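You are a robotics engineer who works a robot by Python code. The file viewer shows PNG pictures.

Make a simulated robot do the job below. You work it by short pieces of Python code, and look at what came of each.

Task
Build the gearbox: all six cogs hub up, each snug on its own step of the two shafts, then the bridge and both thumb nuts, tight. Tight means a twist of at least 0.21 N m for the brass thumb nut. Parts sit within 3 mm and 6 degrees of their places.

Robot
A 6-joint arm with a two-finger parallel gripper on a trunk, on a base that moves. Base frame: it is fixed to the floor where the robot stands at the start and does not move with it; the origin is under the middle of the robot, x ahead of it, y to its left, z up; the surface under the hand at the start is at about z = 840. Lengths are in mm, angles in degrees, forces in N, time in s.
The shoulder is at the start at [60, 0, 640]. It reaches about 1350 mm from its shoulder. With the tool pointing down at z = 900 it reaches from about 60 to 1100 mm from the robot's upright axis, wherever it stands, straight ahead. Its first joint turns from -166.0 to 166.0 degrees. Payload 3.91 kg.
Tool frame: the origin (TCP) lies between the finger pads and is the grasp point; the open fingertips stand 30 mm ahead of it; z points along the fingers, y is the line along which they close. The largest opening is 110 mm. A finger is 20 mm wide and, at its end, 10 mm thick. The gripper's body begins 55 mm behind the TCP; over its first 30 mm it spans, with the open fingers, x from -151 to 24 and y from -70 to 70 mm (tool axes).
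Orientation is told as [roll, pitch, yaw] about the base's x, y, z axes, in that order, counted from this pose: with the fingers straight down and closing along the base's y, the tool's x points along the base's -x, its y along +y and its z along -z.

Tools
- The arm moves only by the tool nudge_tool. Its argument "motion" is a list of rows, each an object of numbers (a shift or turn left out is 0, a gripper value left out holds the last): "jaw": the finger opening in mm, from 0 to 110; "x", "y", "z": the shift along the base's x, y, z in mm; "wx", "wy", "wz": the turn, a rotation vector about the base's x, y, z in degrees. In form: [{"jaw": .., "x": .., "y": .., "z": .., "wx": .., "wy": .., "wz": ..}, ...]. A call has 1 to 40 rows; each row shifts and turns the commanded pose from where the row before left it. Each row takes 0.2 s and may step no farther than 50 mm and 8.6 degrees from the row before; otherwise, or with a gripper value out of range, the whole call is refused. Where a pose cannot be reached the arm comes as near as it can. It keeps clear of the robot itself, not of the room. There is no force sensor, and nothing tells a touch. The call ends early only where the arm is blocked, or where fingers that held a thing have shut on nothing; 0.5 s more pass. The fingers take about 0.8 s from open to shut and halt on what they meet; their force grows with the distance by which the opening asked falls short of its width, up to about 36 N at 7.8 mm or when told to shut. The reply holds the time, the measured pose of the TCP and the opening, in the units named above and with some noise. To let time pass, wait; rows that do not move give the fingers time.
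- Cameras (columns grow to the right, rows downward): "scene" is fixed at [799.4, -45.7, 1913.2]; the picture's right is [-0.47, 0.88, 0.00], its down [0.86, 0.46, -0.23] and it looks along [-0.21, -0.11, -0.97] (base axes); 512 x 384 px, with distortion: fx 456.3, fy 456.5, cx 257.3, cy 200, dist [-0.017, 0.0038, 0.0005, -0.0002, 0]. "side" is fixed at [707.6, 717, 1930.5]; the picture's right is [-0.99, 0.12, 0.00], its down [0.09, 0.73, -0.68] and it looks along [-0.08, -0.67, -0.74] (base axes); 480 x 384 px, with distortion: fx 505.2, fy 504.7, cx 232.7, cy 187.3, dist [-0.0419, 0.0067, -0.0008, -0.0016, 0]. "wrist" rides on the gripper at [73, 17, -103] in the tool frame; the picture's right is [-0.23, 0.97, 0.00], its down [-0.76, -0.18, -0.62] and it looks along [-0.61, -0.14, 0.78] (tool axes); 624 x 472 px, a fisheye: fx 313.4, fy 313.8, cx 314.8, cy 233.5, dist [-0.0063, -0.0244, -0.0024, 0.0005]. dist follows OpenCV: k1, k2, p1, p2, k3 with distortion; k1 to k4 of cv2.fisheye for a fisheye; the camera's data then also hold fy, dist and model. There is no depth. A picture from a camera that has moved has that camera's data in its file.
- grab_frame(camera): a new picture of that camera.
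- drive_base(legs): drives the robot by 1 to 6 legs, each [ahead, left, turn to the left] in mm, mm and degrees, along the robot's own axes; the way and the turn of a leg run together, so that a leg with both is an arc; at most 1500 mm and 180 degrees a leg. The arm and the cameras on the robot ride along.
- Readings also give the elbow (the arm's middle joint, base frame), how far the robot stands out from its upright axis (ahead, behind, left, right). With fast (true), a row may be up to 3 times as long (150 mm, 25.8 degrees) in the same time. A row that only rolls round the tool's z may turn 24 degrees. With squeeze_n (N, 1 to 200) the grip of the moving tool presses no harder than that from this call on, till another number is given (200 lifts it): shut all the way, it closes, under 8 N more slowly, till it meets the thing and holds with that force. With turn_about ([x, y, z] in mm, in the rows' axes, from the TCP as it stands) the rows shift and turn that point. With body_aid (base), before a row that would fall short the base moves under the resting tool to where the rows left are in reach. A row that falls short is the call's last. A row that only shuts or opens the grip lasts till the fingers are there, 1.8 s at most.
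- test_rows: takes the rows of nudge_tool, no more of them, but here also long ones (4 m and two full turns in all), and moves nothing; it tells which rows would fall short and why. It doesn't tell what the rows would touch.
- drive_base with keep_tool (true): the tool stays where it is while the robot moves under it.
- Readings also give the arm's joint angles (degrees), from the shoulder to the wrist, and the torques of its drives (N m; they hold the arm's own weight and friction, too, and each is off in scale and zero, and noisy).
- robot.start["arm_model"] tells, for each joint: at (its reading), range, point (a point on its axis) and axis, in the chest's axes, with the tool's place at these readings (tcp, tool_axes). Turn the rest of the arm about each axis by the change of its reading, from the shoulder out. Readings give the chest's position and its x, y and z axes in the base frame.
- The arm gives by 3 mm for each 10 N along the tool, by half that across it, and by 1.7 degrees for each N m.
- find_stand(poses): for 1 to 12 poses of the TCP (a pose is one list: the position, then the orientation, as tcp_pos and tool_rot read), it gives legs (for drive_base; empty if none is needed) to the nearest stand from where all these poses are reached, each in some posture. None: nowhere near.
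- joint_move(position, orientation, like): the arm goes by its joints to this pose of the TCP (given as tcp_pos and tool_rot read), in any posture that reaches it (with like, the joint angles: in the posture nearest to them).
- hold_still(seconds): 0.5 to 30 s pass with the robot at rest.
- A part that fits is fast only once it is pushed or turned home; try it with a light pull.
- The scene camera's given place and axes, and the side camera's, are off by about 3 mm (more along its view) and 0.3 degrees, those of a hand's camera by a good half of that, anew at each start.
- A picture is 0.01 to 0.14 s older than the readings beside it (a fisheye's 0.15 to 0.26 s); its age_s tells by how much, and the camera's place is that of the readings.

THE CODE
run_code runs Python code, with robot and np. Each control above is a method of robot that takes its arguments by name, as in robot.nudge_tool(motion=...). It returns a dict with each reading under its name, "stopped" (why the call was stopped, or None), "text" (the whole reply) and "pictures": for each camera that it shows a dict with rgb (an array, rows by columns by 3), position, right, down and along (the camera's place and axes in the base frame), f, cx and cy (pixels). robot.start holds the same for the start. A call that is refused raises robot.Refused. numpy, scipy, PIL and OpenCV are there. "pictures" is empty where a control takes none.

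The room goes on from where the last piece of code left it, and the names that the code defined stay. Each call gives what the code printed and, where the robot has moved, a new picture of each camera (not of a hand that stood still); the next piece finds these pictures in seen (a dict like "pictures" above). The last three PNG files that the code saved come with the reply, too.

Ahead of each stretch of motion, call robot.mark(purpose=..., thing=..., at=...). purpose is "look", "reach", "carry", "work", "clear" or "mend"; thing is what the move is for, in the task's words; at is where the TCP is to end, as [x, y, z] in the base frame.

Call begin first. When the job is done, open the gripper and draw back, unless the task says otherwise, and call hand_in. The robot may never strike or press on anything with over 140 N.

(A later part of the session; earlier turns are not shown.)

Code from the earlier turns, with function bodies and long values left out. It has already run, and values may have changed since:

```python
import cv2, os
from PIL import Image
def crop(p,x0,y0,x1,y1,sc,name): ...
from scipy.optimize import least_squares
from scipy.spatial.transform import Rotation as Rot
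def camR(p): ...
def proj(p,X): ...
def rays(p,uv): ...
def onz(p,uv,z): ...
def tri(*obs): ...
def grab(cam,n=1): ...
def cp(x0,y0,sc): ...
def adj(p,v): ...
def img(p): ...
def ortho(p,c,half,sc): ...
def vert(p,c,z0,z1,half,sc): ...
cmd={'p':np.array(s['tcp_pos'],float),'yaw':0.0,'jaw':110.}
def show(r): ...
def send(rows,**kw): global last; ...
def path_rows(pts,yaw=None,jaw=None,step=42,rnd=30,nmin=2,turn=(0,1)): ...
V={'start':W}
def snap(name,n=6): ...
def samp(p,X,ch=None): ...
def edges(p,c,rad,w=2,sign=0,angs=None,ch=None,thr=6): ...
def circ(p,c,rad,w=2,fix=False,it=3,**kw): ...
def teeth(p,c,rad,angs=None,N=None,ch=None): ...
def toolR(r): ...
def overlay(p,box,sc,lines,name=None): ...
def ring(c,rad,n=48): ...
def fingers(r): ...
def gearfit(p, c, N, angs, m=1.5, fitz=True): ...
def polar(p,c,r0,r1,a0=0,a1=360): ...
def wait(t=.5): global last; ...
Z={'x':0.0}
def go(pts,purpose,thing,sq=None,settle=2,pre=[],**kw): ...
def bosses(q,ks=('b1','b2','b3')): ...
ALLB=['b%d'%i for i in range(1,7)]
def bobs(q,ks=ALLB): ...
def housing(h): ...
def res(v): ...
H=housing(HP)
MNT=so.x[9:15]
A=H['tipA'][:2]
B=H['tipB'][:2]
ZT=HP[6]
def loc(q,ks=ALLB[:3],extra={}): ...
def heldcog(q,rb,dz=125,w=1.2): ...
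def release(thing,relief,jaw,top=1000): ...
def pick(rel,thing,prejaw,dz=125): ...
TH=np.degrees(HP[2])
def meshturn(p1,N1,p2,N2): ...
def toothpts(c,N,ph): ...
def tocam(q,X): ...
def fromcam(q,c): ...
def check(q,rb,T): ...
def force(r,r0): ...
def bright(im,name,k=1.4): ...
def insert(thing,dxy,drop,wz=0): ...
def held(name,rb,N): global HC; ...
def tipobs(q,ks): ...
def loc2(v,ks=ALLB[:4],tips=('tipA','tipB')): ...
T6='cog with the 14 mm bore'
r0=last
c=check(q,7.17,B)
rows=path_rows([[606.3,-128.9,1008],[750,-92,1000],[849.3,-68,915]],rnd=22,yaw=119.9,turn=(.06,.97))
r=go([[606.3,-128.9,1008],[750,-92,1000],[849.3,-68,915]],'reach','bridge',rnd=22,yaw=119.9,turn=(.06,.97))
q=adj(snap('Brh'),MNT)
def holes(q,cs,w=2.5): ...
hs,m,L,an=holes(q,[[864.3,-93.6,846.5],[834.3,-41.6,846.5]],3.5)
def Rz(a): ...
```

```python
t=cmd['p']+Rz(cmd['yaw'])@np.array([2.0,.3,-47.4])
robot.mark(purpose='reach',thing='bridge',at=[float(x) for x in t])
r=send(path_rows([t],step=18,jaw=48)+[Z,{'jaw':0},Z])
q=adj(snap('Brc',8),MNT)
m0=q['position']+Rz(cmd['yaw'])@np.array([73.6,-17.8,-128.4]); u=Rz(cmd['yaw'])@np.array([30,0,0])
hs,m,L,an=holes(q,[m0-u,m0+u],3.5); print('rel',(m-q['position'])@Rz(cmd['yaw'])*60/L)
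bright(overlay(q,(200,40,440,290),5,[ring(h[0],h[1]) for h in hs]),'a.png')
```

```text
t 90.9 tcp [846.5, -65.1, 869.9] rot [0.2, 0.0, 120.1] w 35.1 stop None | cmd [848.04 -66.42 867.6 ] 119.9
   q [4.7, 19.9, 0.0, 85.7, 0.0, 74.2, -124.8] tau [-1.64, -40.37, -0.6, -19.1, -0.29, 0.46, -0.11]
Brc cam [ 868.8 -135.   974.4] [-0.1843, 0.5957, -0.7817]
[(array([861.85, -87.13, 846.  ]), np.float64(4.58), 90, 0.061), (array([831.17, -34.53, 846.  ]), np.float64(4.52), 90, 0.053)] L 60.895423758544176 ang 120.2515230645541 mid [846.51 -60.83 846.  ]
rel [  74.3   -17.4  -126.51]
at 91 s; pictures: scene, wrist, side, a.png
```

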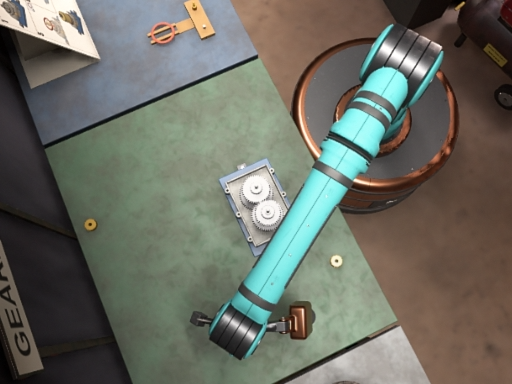

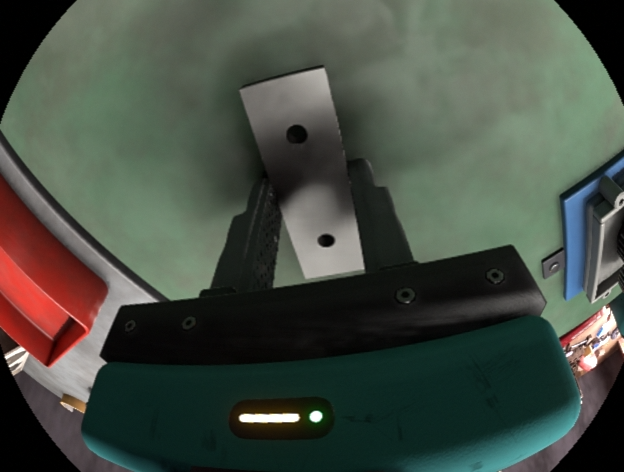

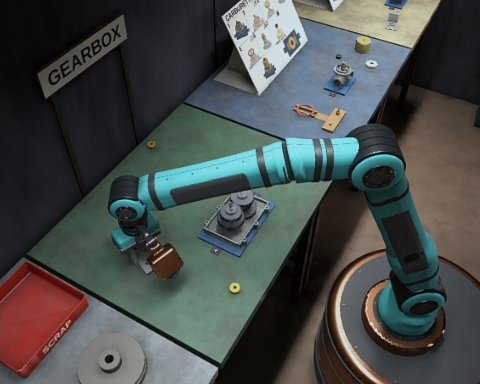

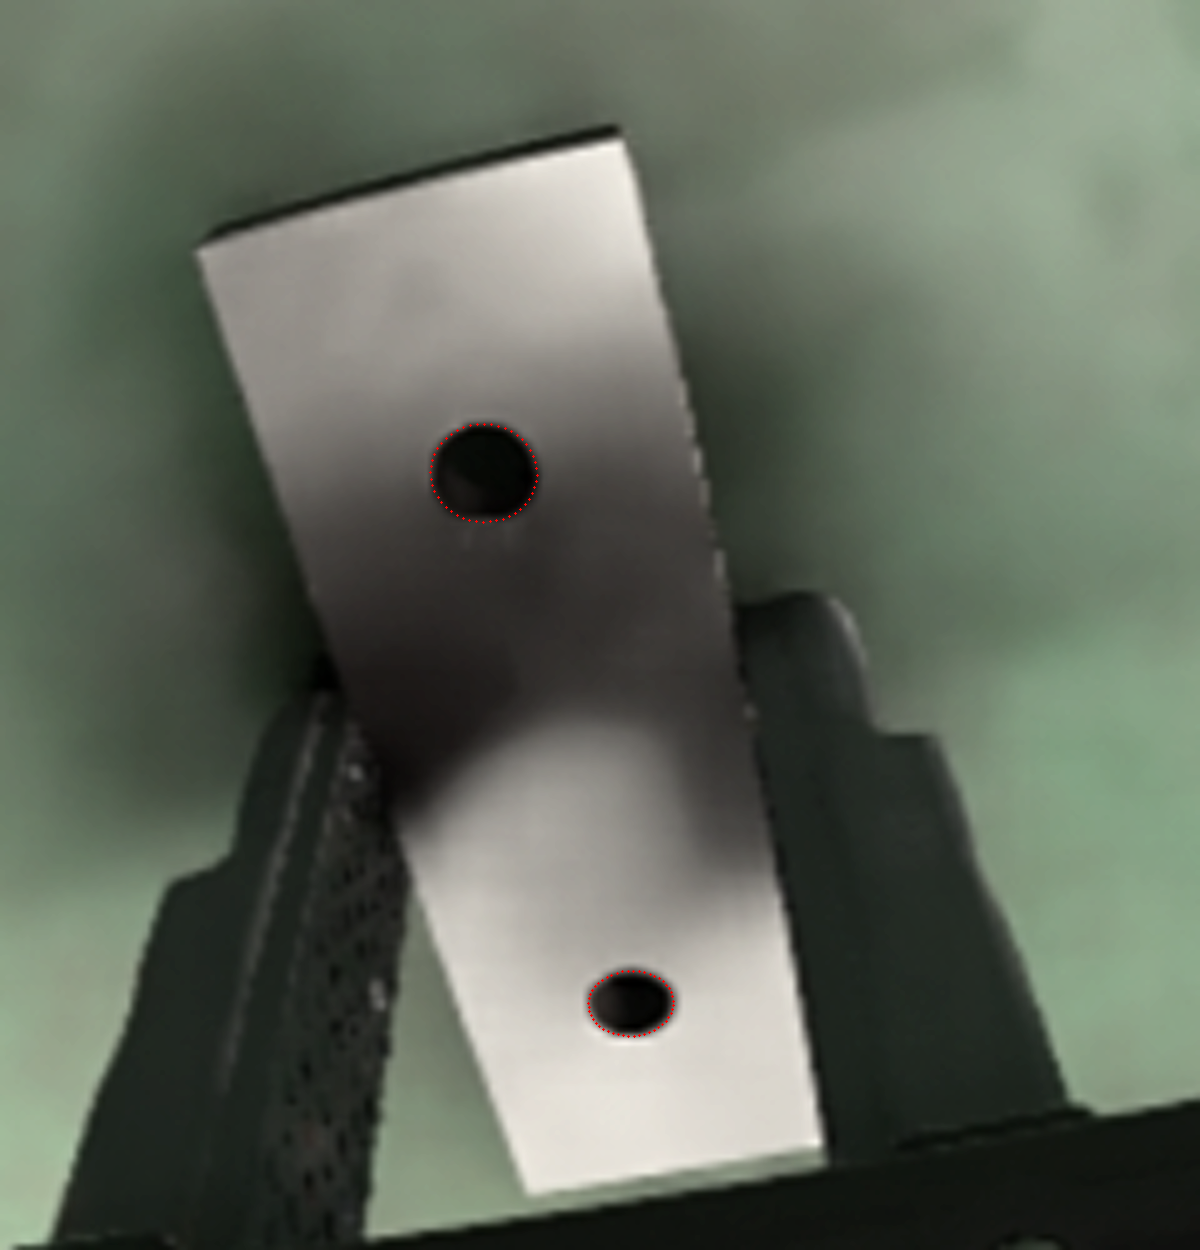

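```python
HB=[tocam(q,h[0])*60/L for h in hs]
r=go([[848,-66.4,935],[740,-102,1000],[587.8,-153.0,1000],[587.8,-153.0,982]],'carry','bridge',rnd=22,yaw=52.8,turn=(.1,.85))
q=loc(snap('Br1',8),ALLB)
def bcheck(q):
    pr=[fromcam(q,h) for h in HB]; hs=[circ(q,c,4.48,w=.9) for c in pr]; d=pr[1]-pr[0]
    print('pred',pr,'fit',hs); print('errA',pr[0][:2]-A,'errB',pr[1][:2]-B,'dang',np.degrees(np.arctan2(d[1],d[0]))-TH,'mid-cmd',(pr[0]+pr[1])/2-cmd['p']); return pr
pr=bcheck(q)
bright(overlay(q,(190,20,450,290),5,[ring(c,4.48) for c in pr]+[ring([*A,ZT],3),ring([*B,ZT],3)]),'a.png',1.2)
```

```text
t 94.1 tcp [587.1, -152.2, 983.6] rot [0.1, -0.1, 52.8] w 35.1 stop None | cmd [ 587.8 -153.   982. ] 52.8
   q [16.2, -4.7, 0.0, 104.2, 0.1, 80.3, -69.1] tau [-1.64, -19.12, -0.36, -23.28, -0.06, -0.1, -0.18]
Br1 cam [ 528.5 -200.4 1086.3] [0.4796, 0.4002, -0.7809]
numpy/_core/fromnumeric.py:3860: RuntimeWarning: Mean of empty slice.
  return _methods._mean(a, axis=axis, dtype=dtype,
numpy/_core/_methods.py:144: RuntimeWarning: invalid value encountered in scalar divide
  ret = ret.dtype.type(ret / rcount)
loc ['b1', 'b2', 'b3', 'b4', 'b5'] d [-1.08  0.41 -0.21  0.03  0.14  0.18] cost 4.1
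pred [array([ 570.71, -176.8 ,  960.33]), array([ 606.84, -128.9 ,  960.39])] fit [(array([ 570.56, -176.87,  960.33]), np.float64(4.53), 90, 0.051), (array([ 606.77, -128.91,  960.39]), np.float64(4.46), 88, 0.096)]
errA [ 0.56 -0.85] errB [ 0.55 -0.84] dang 0.009364808731710639 mid-cmd [  0.97   0.15 -21.64]
at 94 s; pictures: scene, wrist, side, a.png
```

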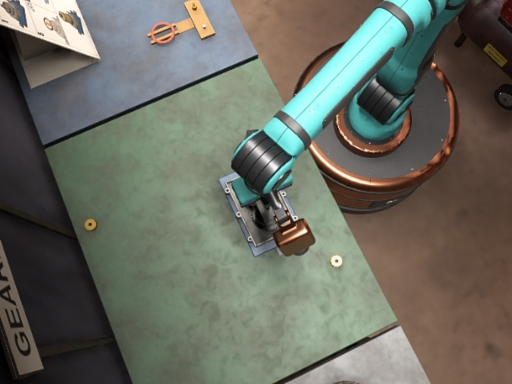

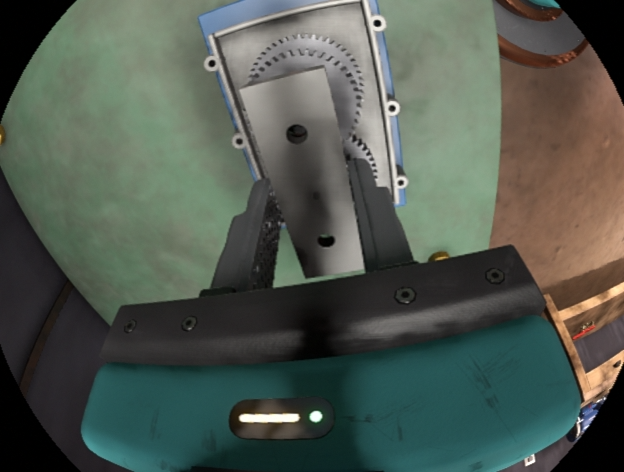

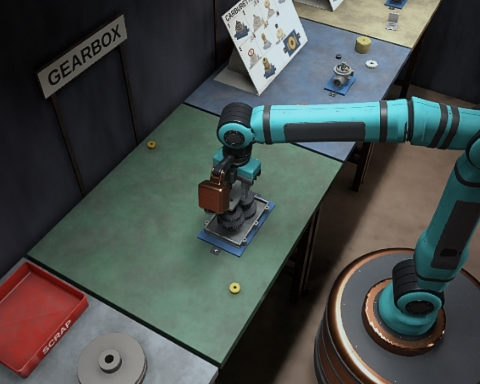

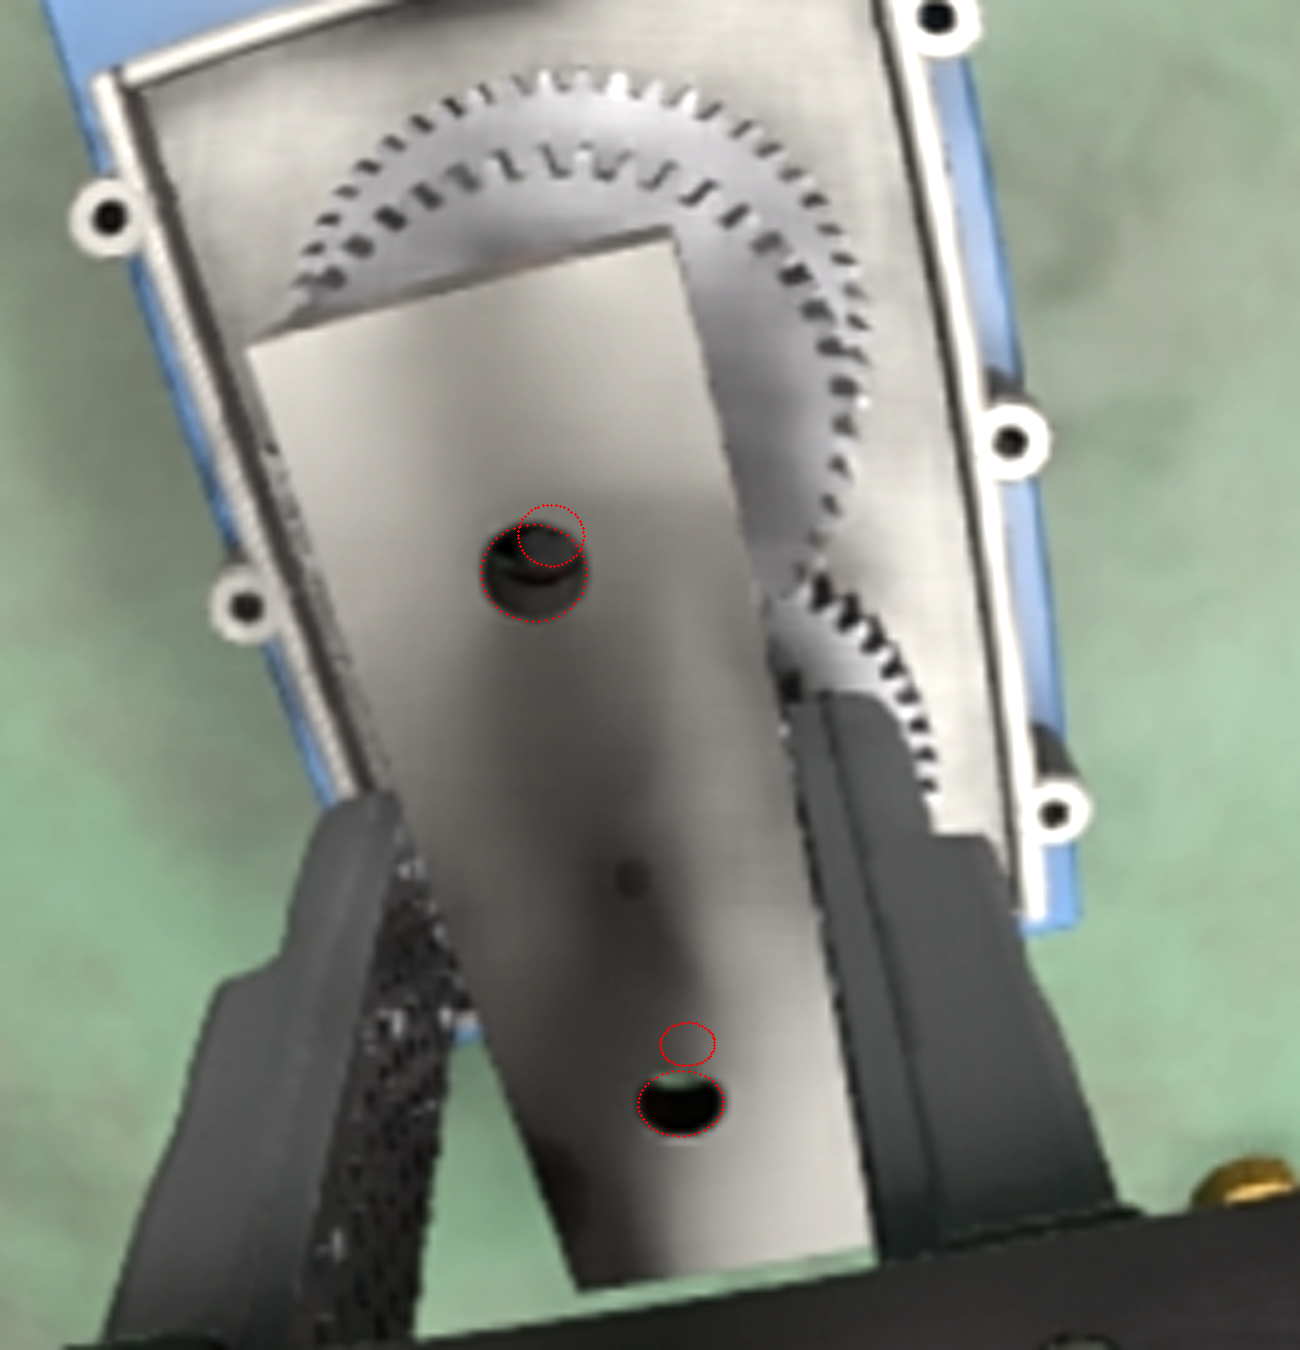

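```python
import warnings; warnings.filterwarnings('ignore')
r0=last
robot.mark(purpose='carry',thing='bridge',at=[587.3,-152.2,975])
r=send([{'x':-.45,'y':.8,'z':-.8},Z,Z])
q=loc(snap('Br2',8),ALLB[:5]); pr=bcheck(q)
e=(A+B)/2-(pr[0]+pr[1])[:2]/2
if np.linalg.norm(e)<.9:
    r=send([{'x':float(e[0]*.6),'y':float(e[1]*.6),'z':-1},{'z':-1.5},{'z':-2},{'z':-2},Z,Z]); print('F',force(r,r0))
    q=loc(snap('Br3',8),ALLB[:5]); pr=bcheck(q)
bright(overlay(q,(240,100,400,270),7,[ring(c,4.48) for c in pr]+[ring([*A,ZT],3),ring([*B,ZT],3)]),'a.png',1.6)
```

```text
t 94.7 tcp [587.5, -151.7, 983.1] rot [0.1, -0.1, 52.8] w 35.1 stop None | cmd [ 587.35 -152.2   981.2 ] 52.8
   q [16.1, -4.7, 0.0, 104.2, 0.1, 80.3, -69.0] tau [-1.61, -18.97, -0.43, -23.25, -0.07, -0.02, -0.18]
Br2 cam [ 528.9 -200.  1085.8] [0.4796, 0.4005, -0.7808]
loc ['b1', 'b2', 'b3', 'b4', 'b5'] d [-0.93 -0.65  0.37 -0.02  0.09  0.17] cost 5.9
pred [array([ 570.49, -176.54,  958.67]), array([ 606.59, -128.62,  958.7 ])] fit [(array([ 570.33, -176.6 ,  958.67]), np.float64(4.52), 90, 0.048), (array([ 606.53, -128.57,  958.7 ]), np.float64(4.42), 88, 0.096)]
errA [ 0.35 -0.59] errB [ 0.31 -0.56] dang 0.04953833956972886 mid-cmd [  1.19  -0.38 -22.51]
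t 96.0 tcp [585.5, -150.1, 975.8] rot [-0.1, -0.2, 52.8] w 35.1 stop None | cmd [ 587.15 -151.86  974.7 ] 52.8
   q [16.1, -4.8, 0.0, 105.0, 0.1, 79.5, -69.0] tau [-0.96, -19.39, -0.35, -22.09, -0.05, 0.24, -0.2]
F 2.051724137931037
Br3 cam [ 529.  -197.7 1078.8] [0.4806, 0.4003, -0.7802]
loc ['b3', 'b5'] d [-1.12 -0.85 -1.37 -0.19  0.16  0.06] cost 8.1
pred [array([ 569.68, -175.5 ,  952.81]), array([ 605.91, -127.67,  952.72])] fit [(array([ 569.49, -175.55,  952.81]), np.float64(4.5), 90, 0.051), (array([ 605.83, -127.59,  952.72]), np.float64(4.41), 90, 0.089)]
errA [-0.46  0.45] errB [-0.38  0.39] dang -0.10432908437572053 mid-cmd [  0.64   0.27 -21.94]
at 96 s; pictures: scene, wrist, side, a.png
```

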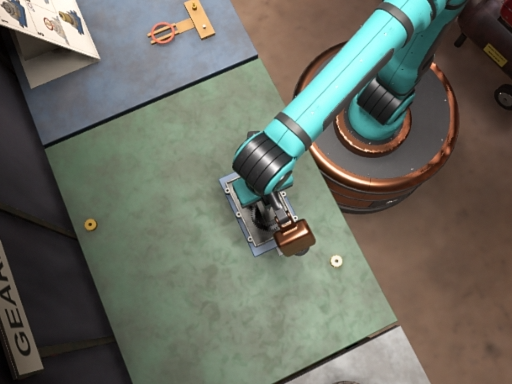

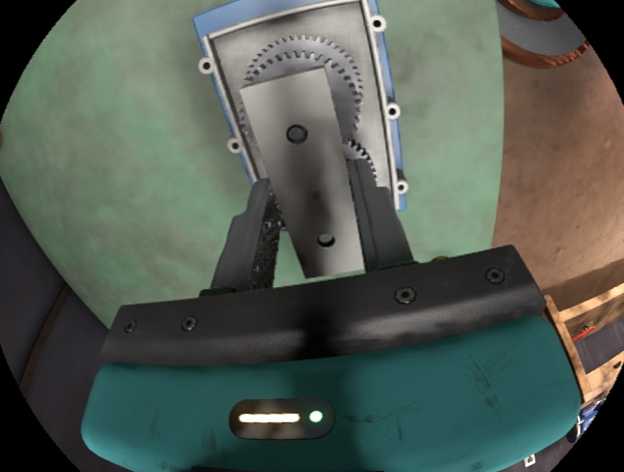

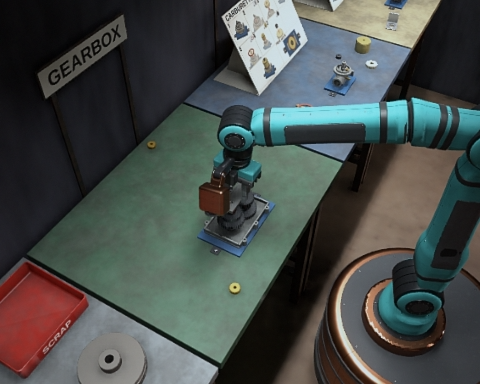

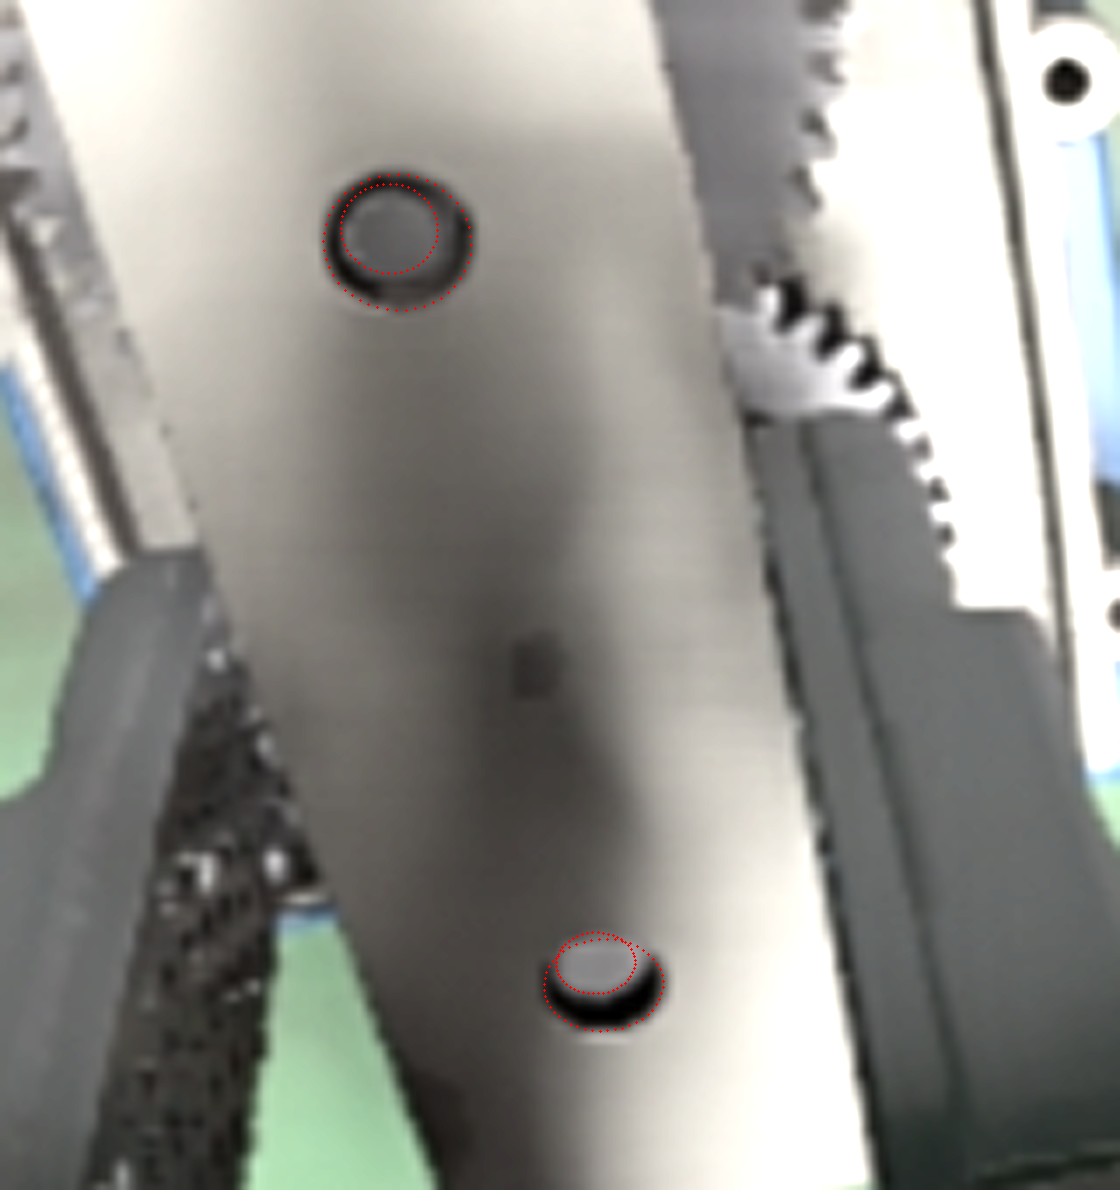

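```python
def bosses(q,ks=ALLB):
    o={}
    for k in ks:
        u=proj(q,H[k])[0]
        if not(6<u[1]<330 and 20<u[0]<600): continue
        g=cv2.GaussianBlur(img(q).mean(2),(0,0),1.5)-cv2.GaussianBlur(img(q).mean(2),(0,0),4.5); x,y=int(round(u[0])),int(round(u[1]))
        sub=g[y-4:y+5,x-4:x+5]; j,i=np.unravel_index(sub.argmin(),sub.shape)
        try: c=circ(q,onz(q,(x-4+i,y-4+j),868.9)[0],2.55,w=1.3,sign=1)
        except Exception: continue
        if c[2]>84 and c[3]<.11 and abs(c[1]-2.53)<.2: o[k]=c[0][:2]
    return o
robot.mark(purpose='work',thing='bridge',at=[587.3,-152,958])
r=send([{'x':.2,'y':-.2,'z':-3},{'z':-5},{'z':-5},{'z':-3},{'z':-2},{'z':-2},Z,Z]); print('F',force(r,r0))
q=loc2(snap('Br4',8),ALLB[:5]); pr=bcheck(q)
bright(overlay(q,(190,20,450,290),5,[ring(c,4.48) for c in pr]+[ring([*A,ZT],3),ring([*B,ZT],3)]),'a.png',1.3)
v=loc(V['Br1'],ALLB[:5]); cB=fromcam(v,HB[1]); cA=fromcam(v,HB[0])
for h in (5,6,7,8,9):
    E=edges(v,cB-[0,0,h],4.48,w=2.5,sign=-1,angs=np.arange(25,65,3)); print(h,np.median(np.hypot(*(E[:,:2]-cB[:2]).T)))
g=adj(V['G5h'],MNT); n2=circ(g,onz(g,(222.5,45),850)[0],3.8,w=2,sign=1); print(n2,circ(g,n2[0],13,w=2.5,sign=-1,ch=(1,0,-1)))
Image.fromarray(np.hstack([ortho(g,n2[0],22,15),ortho(q0:=loc(V['B2'],ALLB[:5]),n2[0],22,15)])).save('b.png')
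```

```text
t 97.7 tcp [586.5, -150.5, 961.3] rot [-0.1, -0.1, 52.8] w 35.1 stop None | cmd [ 587.35 -152.06  954.7 ] 52.8
   q [16.0, -4.6, 0.0, 106.4, 0.0, 77.8, -68.9] tau [-1.53, -13.48, -0.37, -16.46, -0.05, 0.44, -0.15]
F 11.758620689655174
Br4 cam [ 528.8 -196.8 1063.4] [0.4823, 0.3989, -0.7799]
loc ['b1', 'b2', 'b3', 'b4', 'b5'] d [-1.64 -1.47 -0.96 -0.17  0.09  0.14] cost 12.3
pred [array([ 569.9 , -175.25,  936.77]), array([ 606.04, -127.36,  936.69])] fit [(array([ 570.05, -175.23,  936.77]), np.float64(4.78), 66, 0.051), (array([ 606.51, -127.16,  936.69]), np.float64(4.77), 85, 0.166)]
errA [-0.25  0.7 ] errB [-0.25  0.7 ] dang 0.00449992171041913 mid-cmd [  0.61   0.75 -17.97]
loc ['b1', 'b2', 'b3', 'b4', 'b5'] d [-1.08  0.41 -0.21  0.03  0.14  0.17] cost 4.0
5 2.2799999999999945
6 2.729999999999997
7 3.554999999999996
8 4.380000000000005
9 5.180000000000014
(array([621.61,  63.59, 850.  ]), np.float64(4.04), 90, 0.048) (array([621.54,  64.03, 850.  ]), np.float64(13.9), 90, 0.097)
loc ['b1', 'b2', 'b3', 'b4', 'b5'] d [ 0.05  0.08  0.75 -0.03 -0.04  0.11] cost 6.7
at 98 s; pictures: scene, wrist, side, a.png, b.png
```

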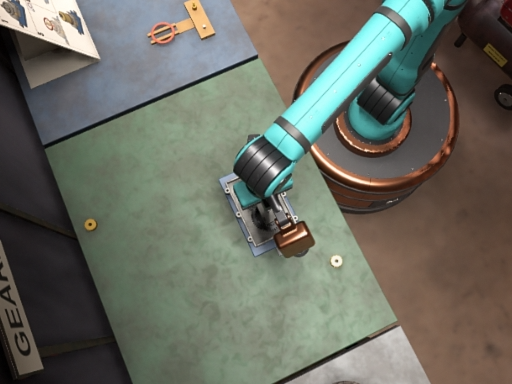

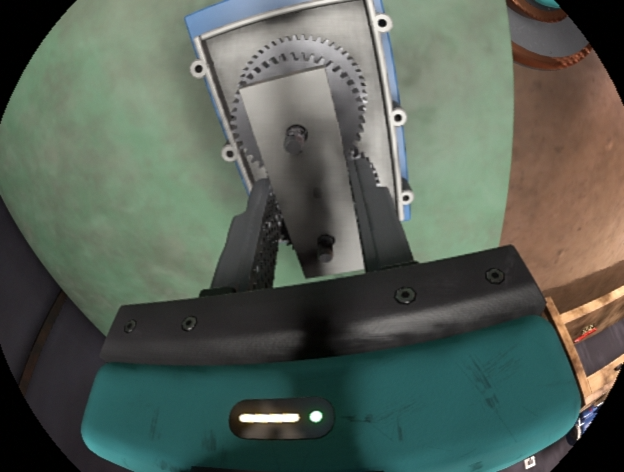

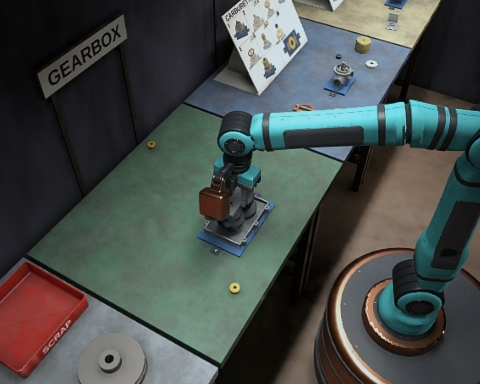

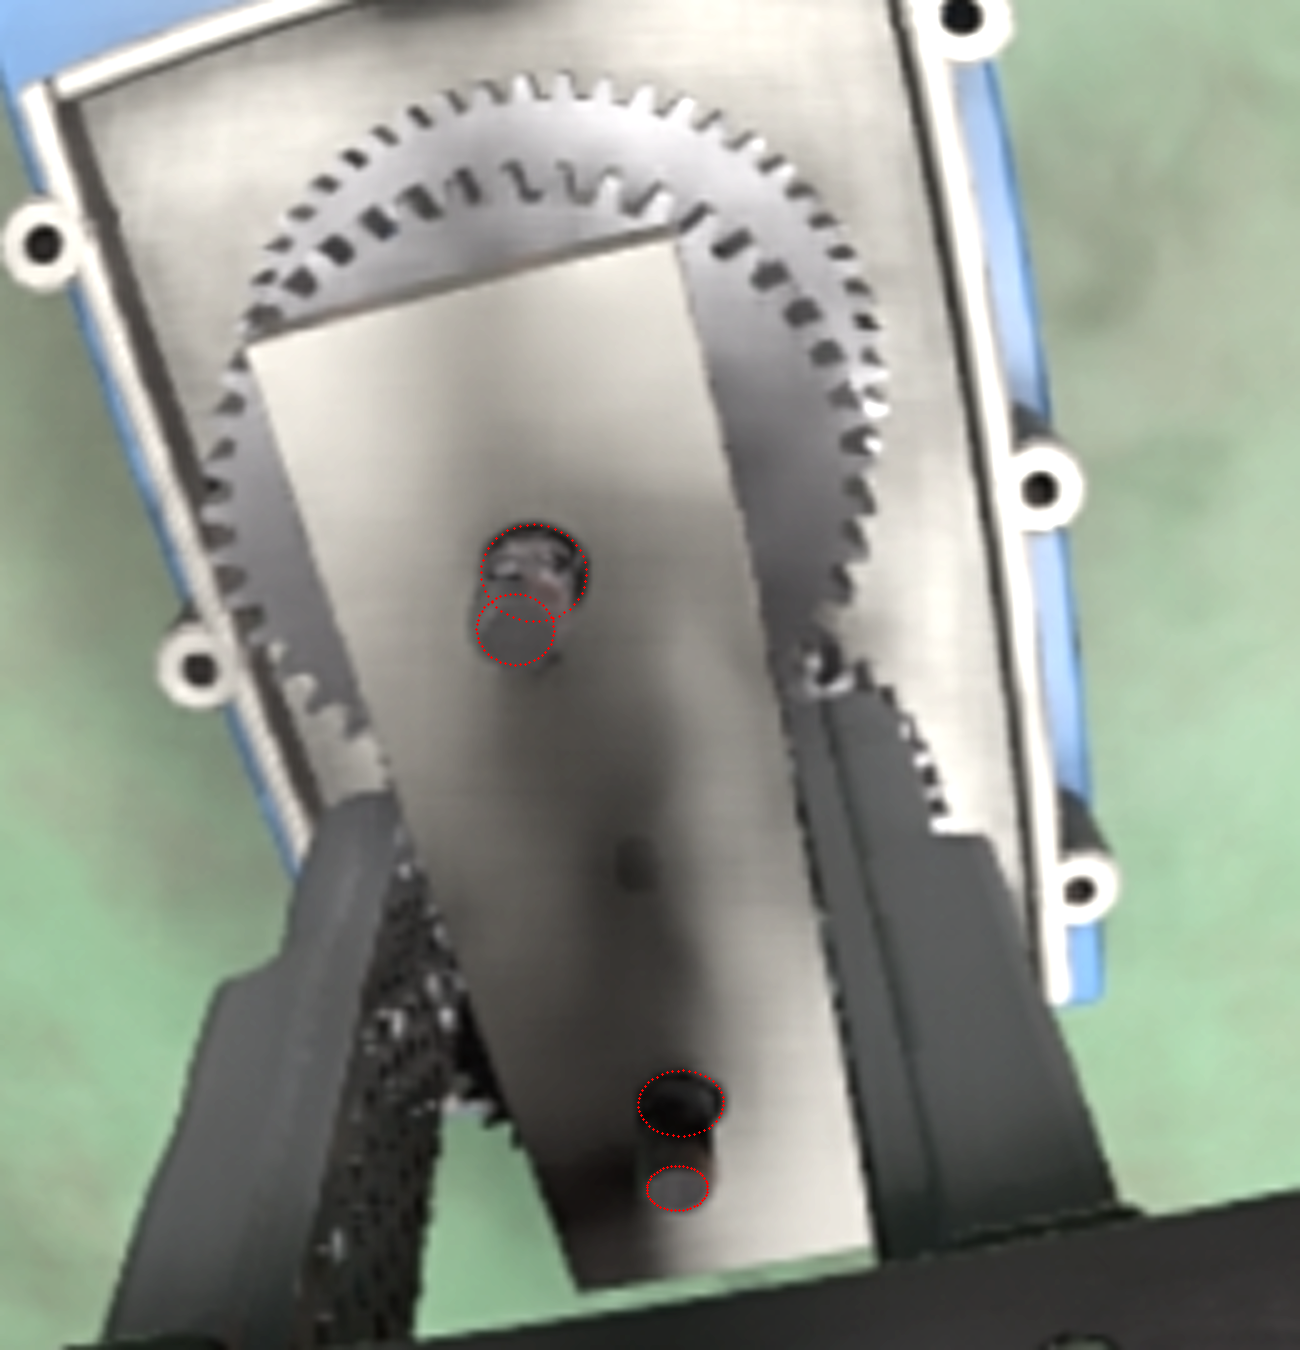

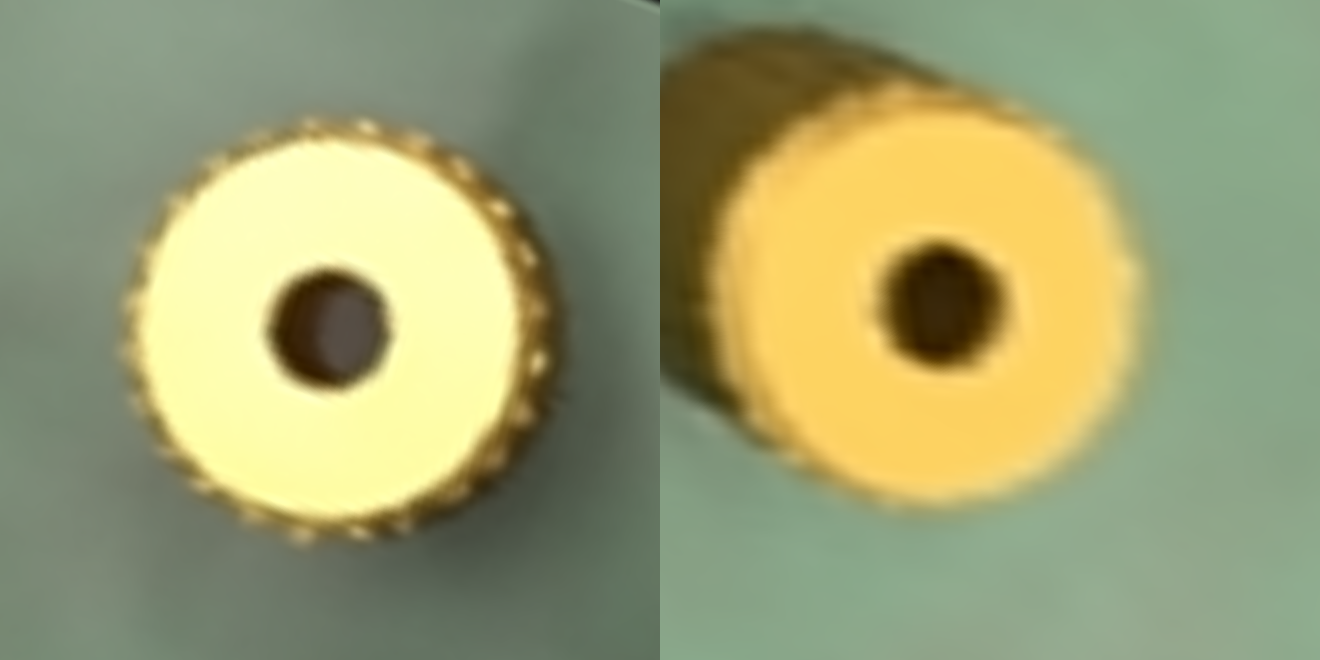

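```python
release('bridge',4,48)
r=go([[587.35,-152,1005],[605,-40,1000],[620.7,61,920]],'reach','first thumb nut',rnd=20,yaw=105,turn=(.14,.97))
q=adj(snap('N2h'),MNT)
o=circ(q,onz(q,(315,152),850.4)[0],4.1,w=3.5,sign=1,it=5); print(o); rel=(o[0]-q['position'])@Rz(cmd['yaw']); print('rel',rel)
overlay(q,(250,90,400,230),6,[ring(o[0],o[1]),ring(o[0],12.6)],'a.png')
R_=np.array([(v['position']-v['r']['tcp_pos'])@toolR(v['r']) for v in V.values()]); print(R_.mean(0),R_.std(0))
```

```text
t 98.4 tcp [586.1, -151.8, 959.6] rot [0.0, -0.1, 52.8] w 47.9 stop None | cmd [ 587.35 -152.06  958.7 ] 52.8
   q [16.1, -4.5, 0.0, 106.4, 0.1, 77.9, -69.0] tau [-1.18, -18.97, -0.36, -23.05, 0.02, 0.04, -0.2]
t 101.1 tcp [618.9, 63.2, 921.2] rot [0.3, 0.0, 105.1] w 47.9 stop None | cmd [620.7  61.  920. ] 105.0
   q [-6.5, -2.4, 0.0, 108.3, -0.1, 74.3, -98.6] tau [-1.2, -20.16, -0.6, -22.56, -0.14, 0.13, -0.05]
N2h cam [ 622.6  -10.4 1025.3] [-0.0266, 0.6201, -0.7841]
(array([617.83,  64.55, 850.4 ]), np.float64(4.15), 90, 0.097)
rel [  73.63  -14.8  -174.9 ]
[  72.18   17.17 -103.15] [0.82 0.98 0.74]
at 101 s; pictures: scene, wrist, side, a.png
```

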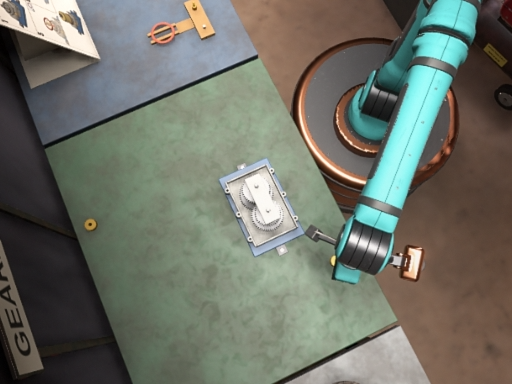

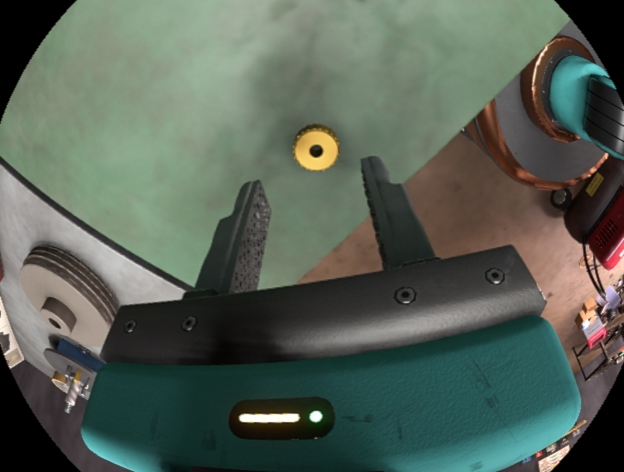

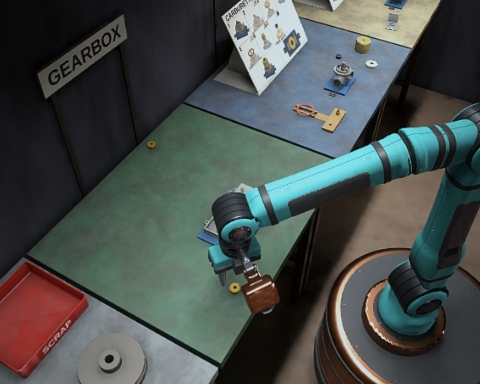

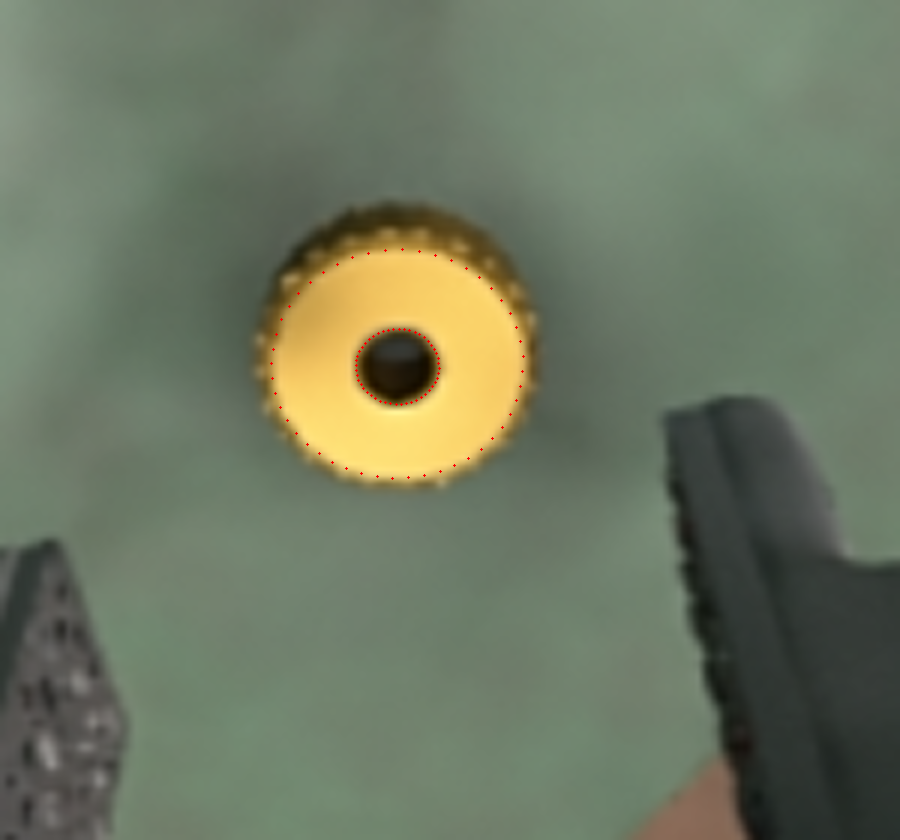

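```python
AX=np.array([74.1,-17.8])
def picknut(rel,thing):
    t=cmd['p']+Rz(cmd['yaw'])@(rel-[*AX,-123.8])
    robot.mark(purpose='reach',thing=thing,at=[float(x) for x in t])
    return send(path_rows([t],step=18,jaw=42)+[Z,{'jaw':0},Z])
r=picknut(rel,'first thumb nut')
q=adj(snap('N2c',8),MNT)
o=circ(q,q['position']+Rz(cmd['yaw'])@np.array([*AX,-123.8]),4.15,w=2.5,sign=1,it=4); o2=circ(q,o[0],12.6,w=.8,sign=-1); print(o,o2,'rel',(o[0]-q['position'])@Rz(cmd['yaw']))
g=adj(V['N2h'],MNT); print(circ(g,[617.83,64.55,850.4],12.6,w=.8,sign=-1))
overlay(q,(250,120,390,250),7,[ring(o[0],o[1]),ring(o2[0],o2[1])],'a.png')
```

```text
t 103.0 tcp [616.8, 62.7, 869.7] rot [0.0, 0.0, 105.1] w 26.6 stop None | cmd [617.92  59.77 868.9 ] 105.0
   q [-6.3, -1.5, 0.0, 112.9, 0.1, 68.4, -98.8] tau [-1.34, -20.5, -0.57, -21.81, -0.2, 0.13, -0.14]
N2c cam [619.1 -12.3 973.5] [-0.0228, 0.6246, -0.7806]
(array([617.15,  64.31, 849.7 ]), np.float64(4.23), 90, 0.054) (array([617.01,  64.17, 849.7 ]), np.float64(12.84), 65, 0.099) rel [  74.5   -17.94 -123.8 ]
(array([617.7 ,  64.64, 850.4 ]), np.float64(12.81), 90, 0.094)
at 103 s; pictures: scene, wrist, side, a.png
```

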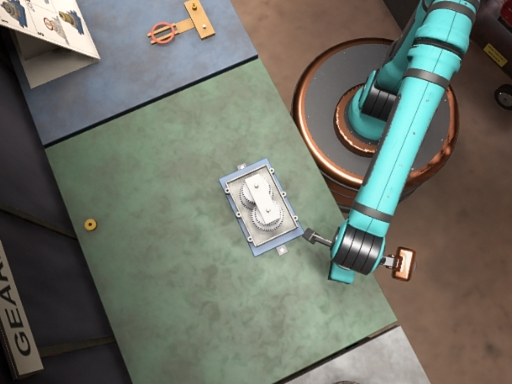

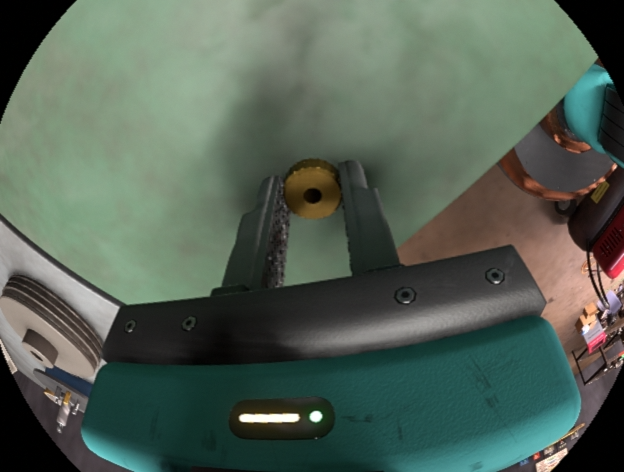

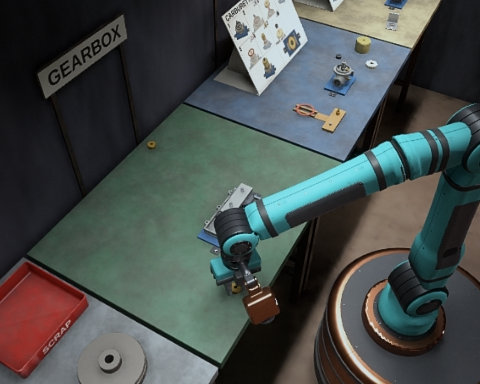

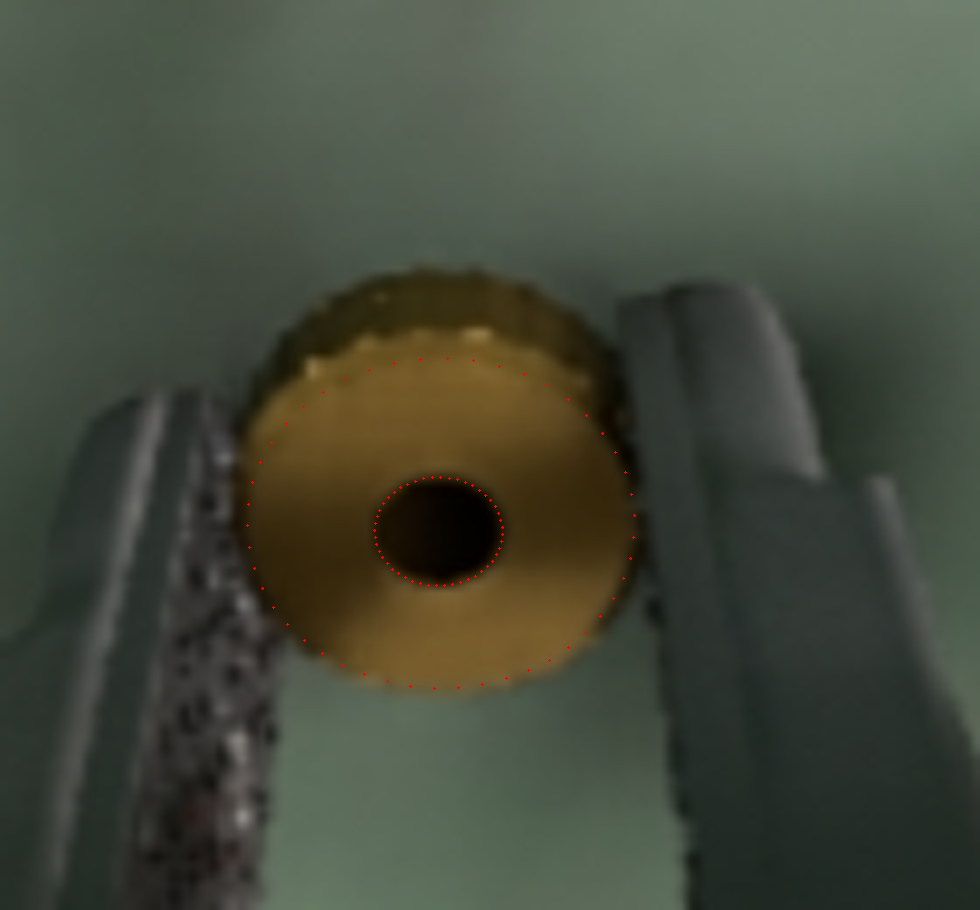

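```python
HC=tocam(q,o[0])*123.5/123.8
pts=[[617.9,59.8,940],[612,-35,1003],[605.8,-128.4,1003],[605.8,-128.4,985]]
print(robot.test_rows(motion=path_rows(pts,rnd=20,yaw=152,turn=(.1,.85)))['text'])
r=go(pts,'carry','first thumb nut',rnd=20,yaw=152,turn=(.1,.85))
print(r['text'])
def loc(q,ks=ALLB,extra={}):
    q=dict(q); q['position']=q['position']+(np.eye(3)-Rz(q['r']['cmd']['yaw']))@np.array([1.8,-.5,0])
    ob=bobs(q,ks); ob.update(extra)
    def f(d):
        c=adj(q,d+MNT); return np.r_[d/[1,1,1,.14,.14,.14],np.concatenate([(proj(c,H[k])[0]-u)/.15 for k,u in ob.items()])]
    o=least_squares(f,np.zeros(6)); print('loc',list(ob),'d',o.x,'cost',round(o.cost,1)); return adj(q,o.x+MNT)
q=loc2(snap('N2a',8),ALLB); c=check(q,4.2,B)
bright(overlay(q,(240,60,500,260),5,[ring(c,4.2),ring([*B,ZT],3),ring([*A,ZT],3)]),'a.png',1.2)
```

```text
every row is in reach
t 105.6 tcp [604.7, -127.1, 988.1] rot [0.3, 0.0, 152.1] w 26.6 stop None | cmd [ 605.8 -128.4  985. ] 152.0
   q [13.1, -3.6, 0.0, 102.6, -0.2, 80.9, -165.1] tau [-1.95, -19.9, -0.47, -22.67, -0.26, 0.13, -0.07]
time: 105.6
tcp_pos: [604.7, -127.1, 988.1]
tool_rot: [0.3, 0.0, 152.1]
grip_width: 26.6
joint angles: [13.1, -3.6, 0.0, 102.6, -0.2, 80.9, -165.1]
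joint torques: [-1.95, -19.9, -0.47, -22.67, -0.26, 0.13, -0.07]
elbow: [66.4, -0.8, 1233.7]
joints allow a turn about the tool's z of: [330.0, 0.0]
robot x, y, heading: [3.8, 3.0, -0.1]
stands out: [687.0, 305.0, 305.0, 305.0]
chest position: [61.3, 0.4, 638.9]
chest axes: [[1.0, 0.0, -0.0027], [0.0, 1.0, 0.0004], [0.0027, -0.0004, 1.0]]
N2a cam [ 661.3 -175.3 1091.3] [-0.4712, 0.4068, -0.7826]
loc ['b4', 'b5', 'b6'] d [-0.02 -0.94 -0.21 -0.07 -0.07  0.11] cost 1.1
loc ['b4', 'b5', 'b6', 'tipA'] d [ 0.39 -1.46 -0.49  0.08 -0.01  0.19] cost 3.1
pred [ 608.09 -127.94  967.14] fit (array([ 608.4 , -128.44,  967.14]), np.float64(4.17), 22, 0.055) err [1.81 0.12] cog-cmd [  2.29   0.46 -17.86]
at 106 s; pictures: scene, wrist, side, a.png
```

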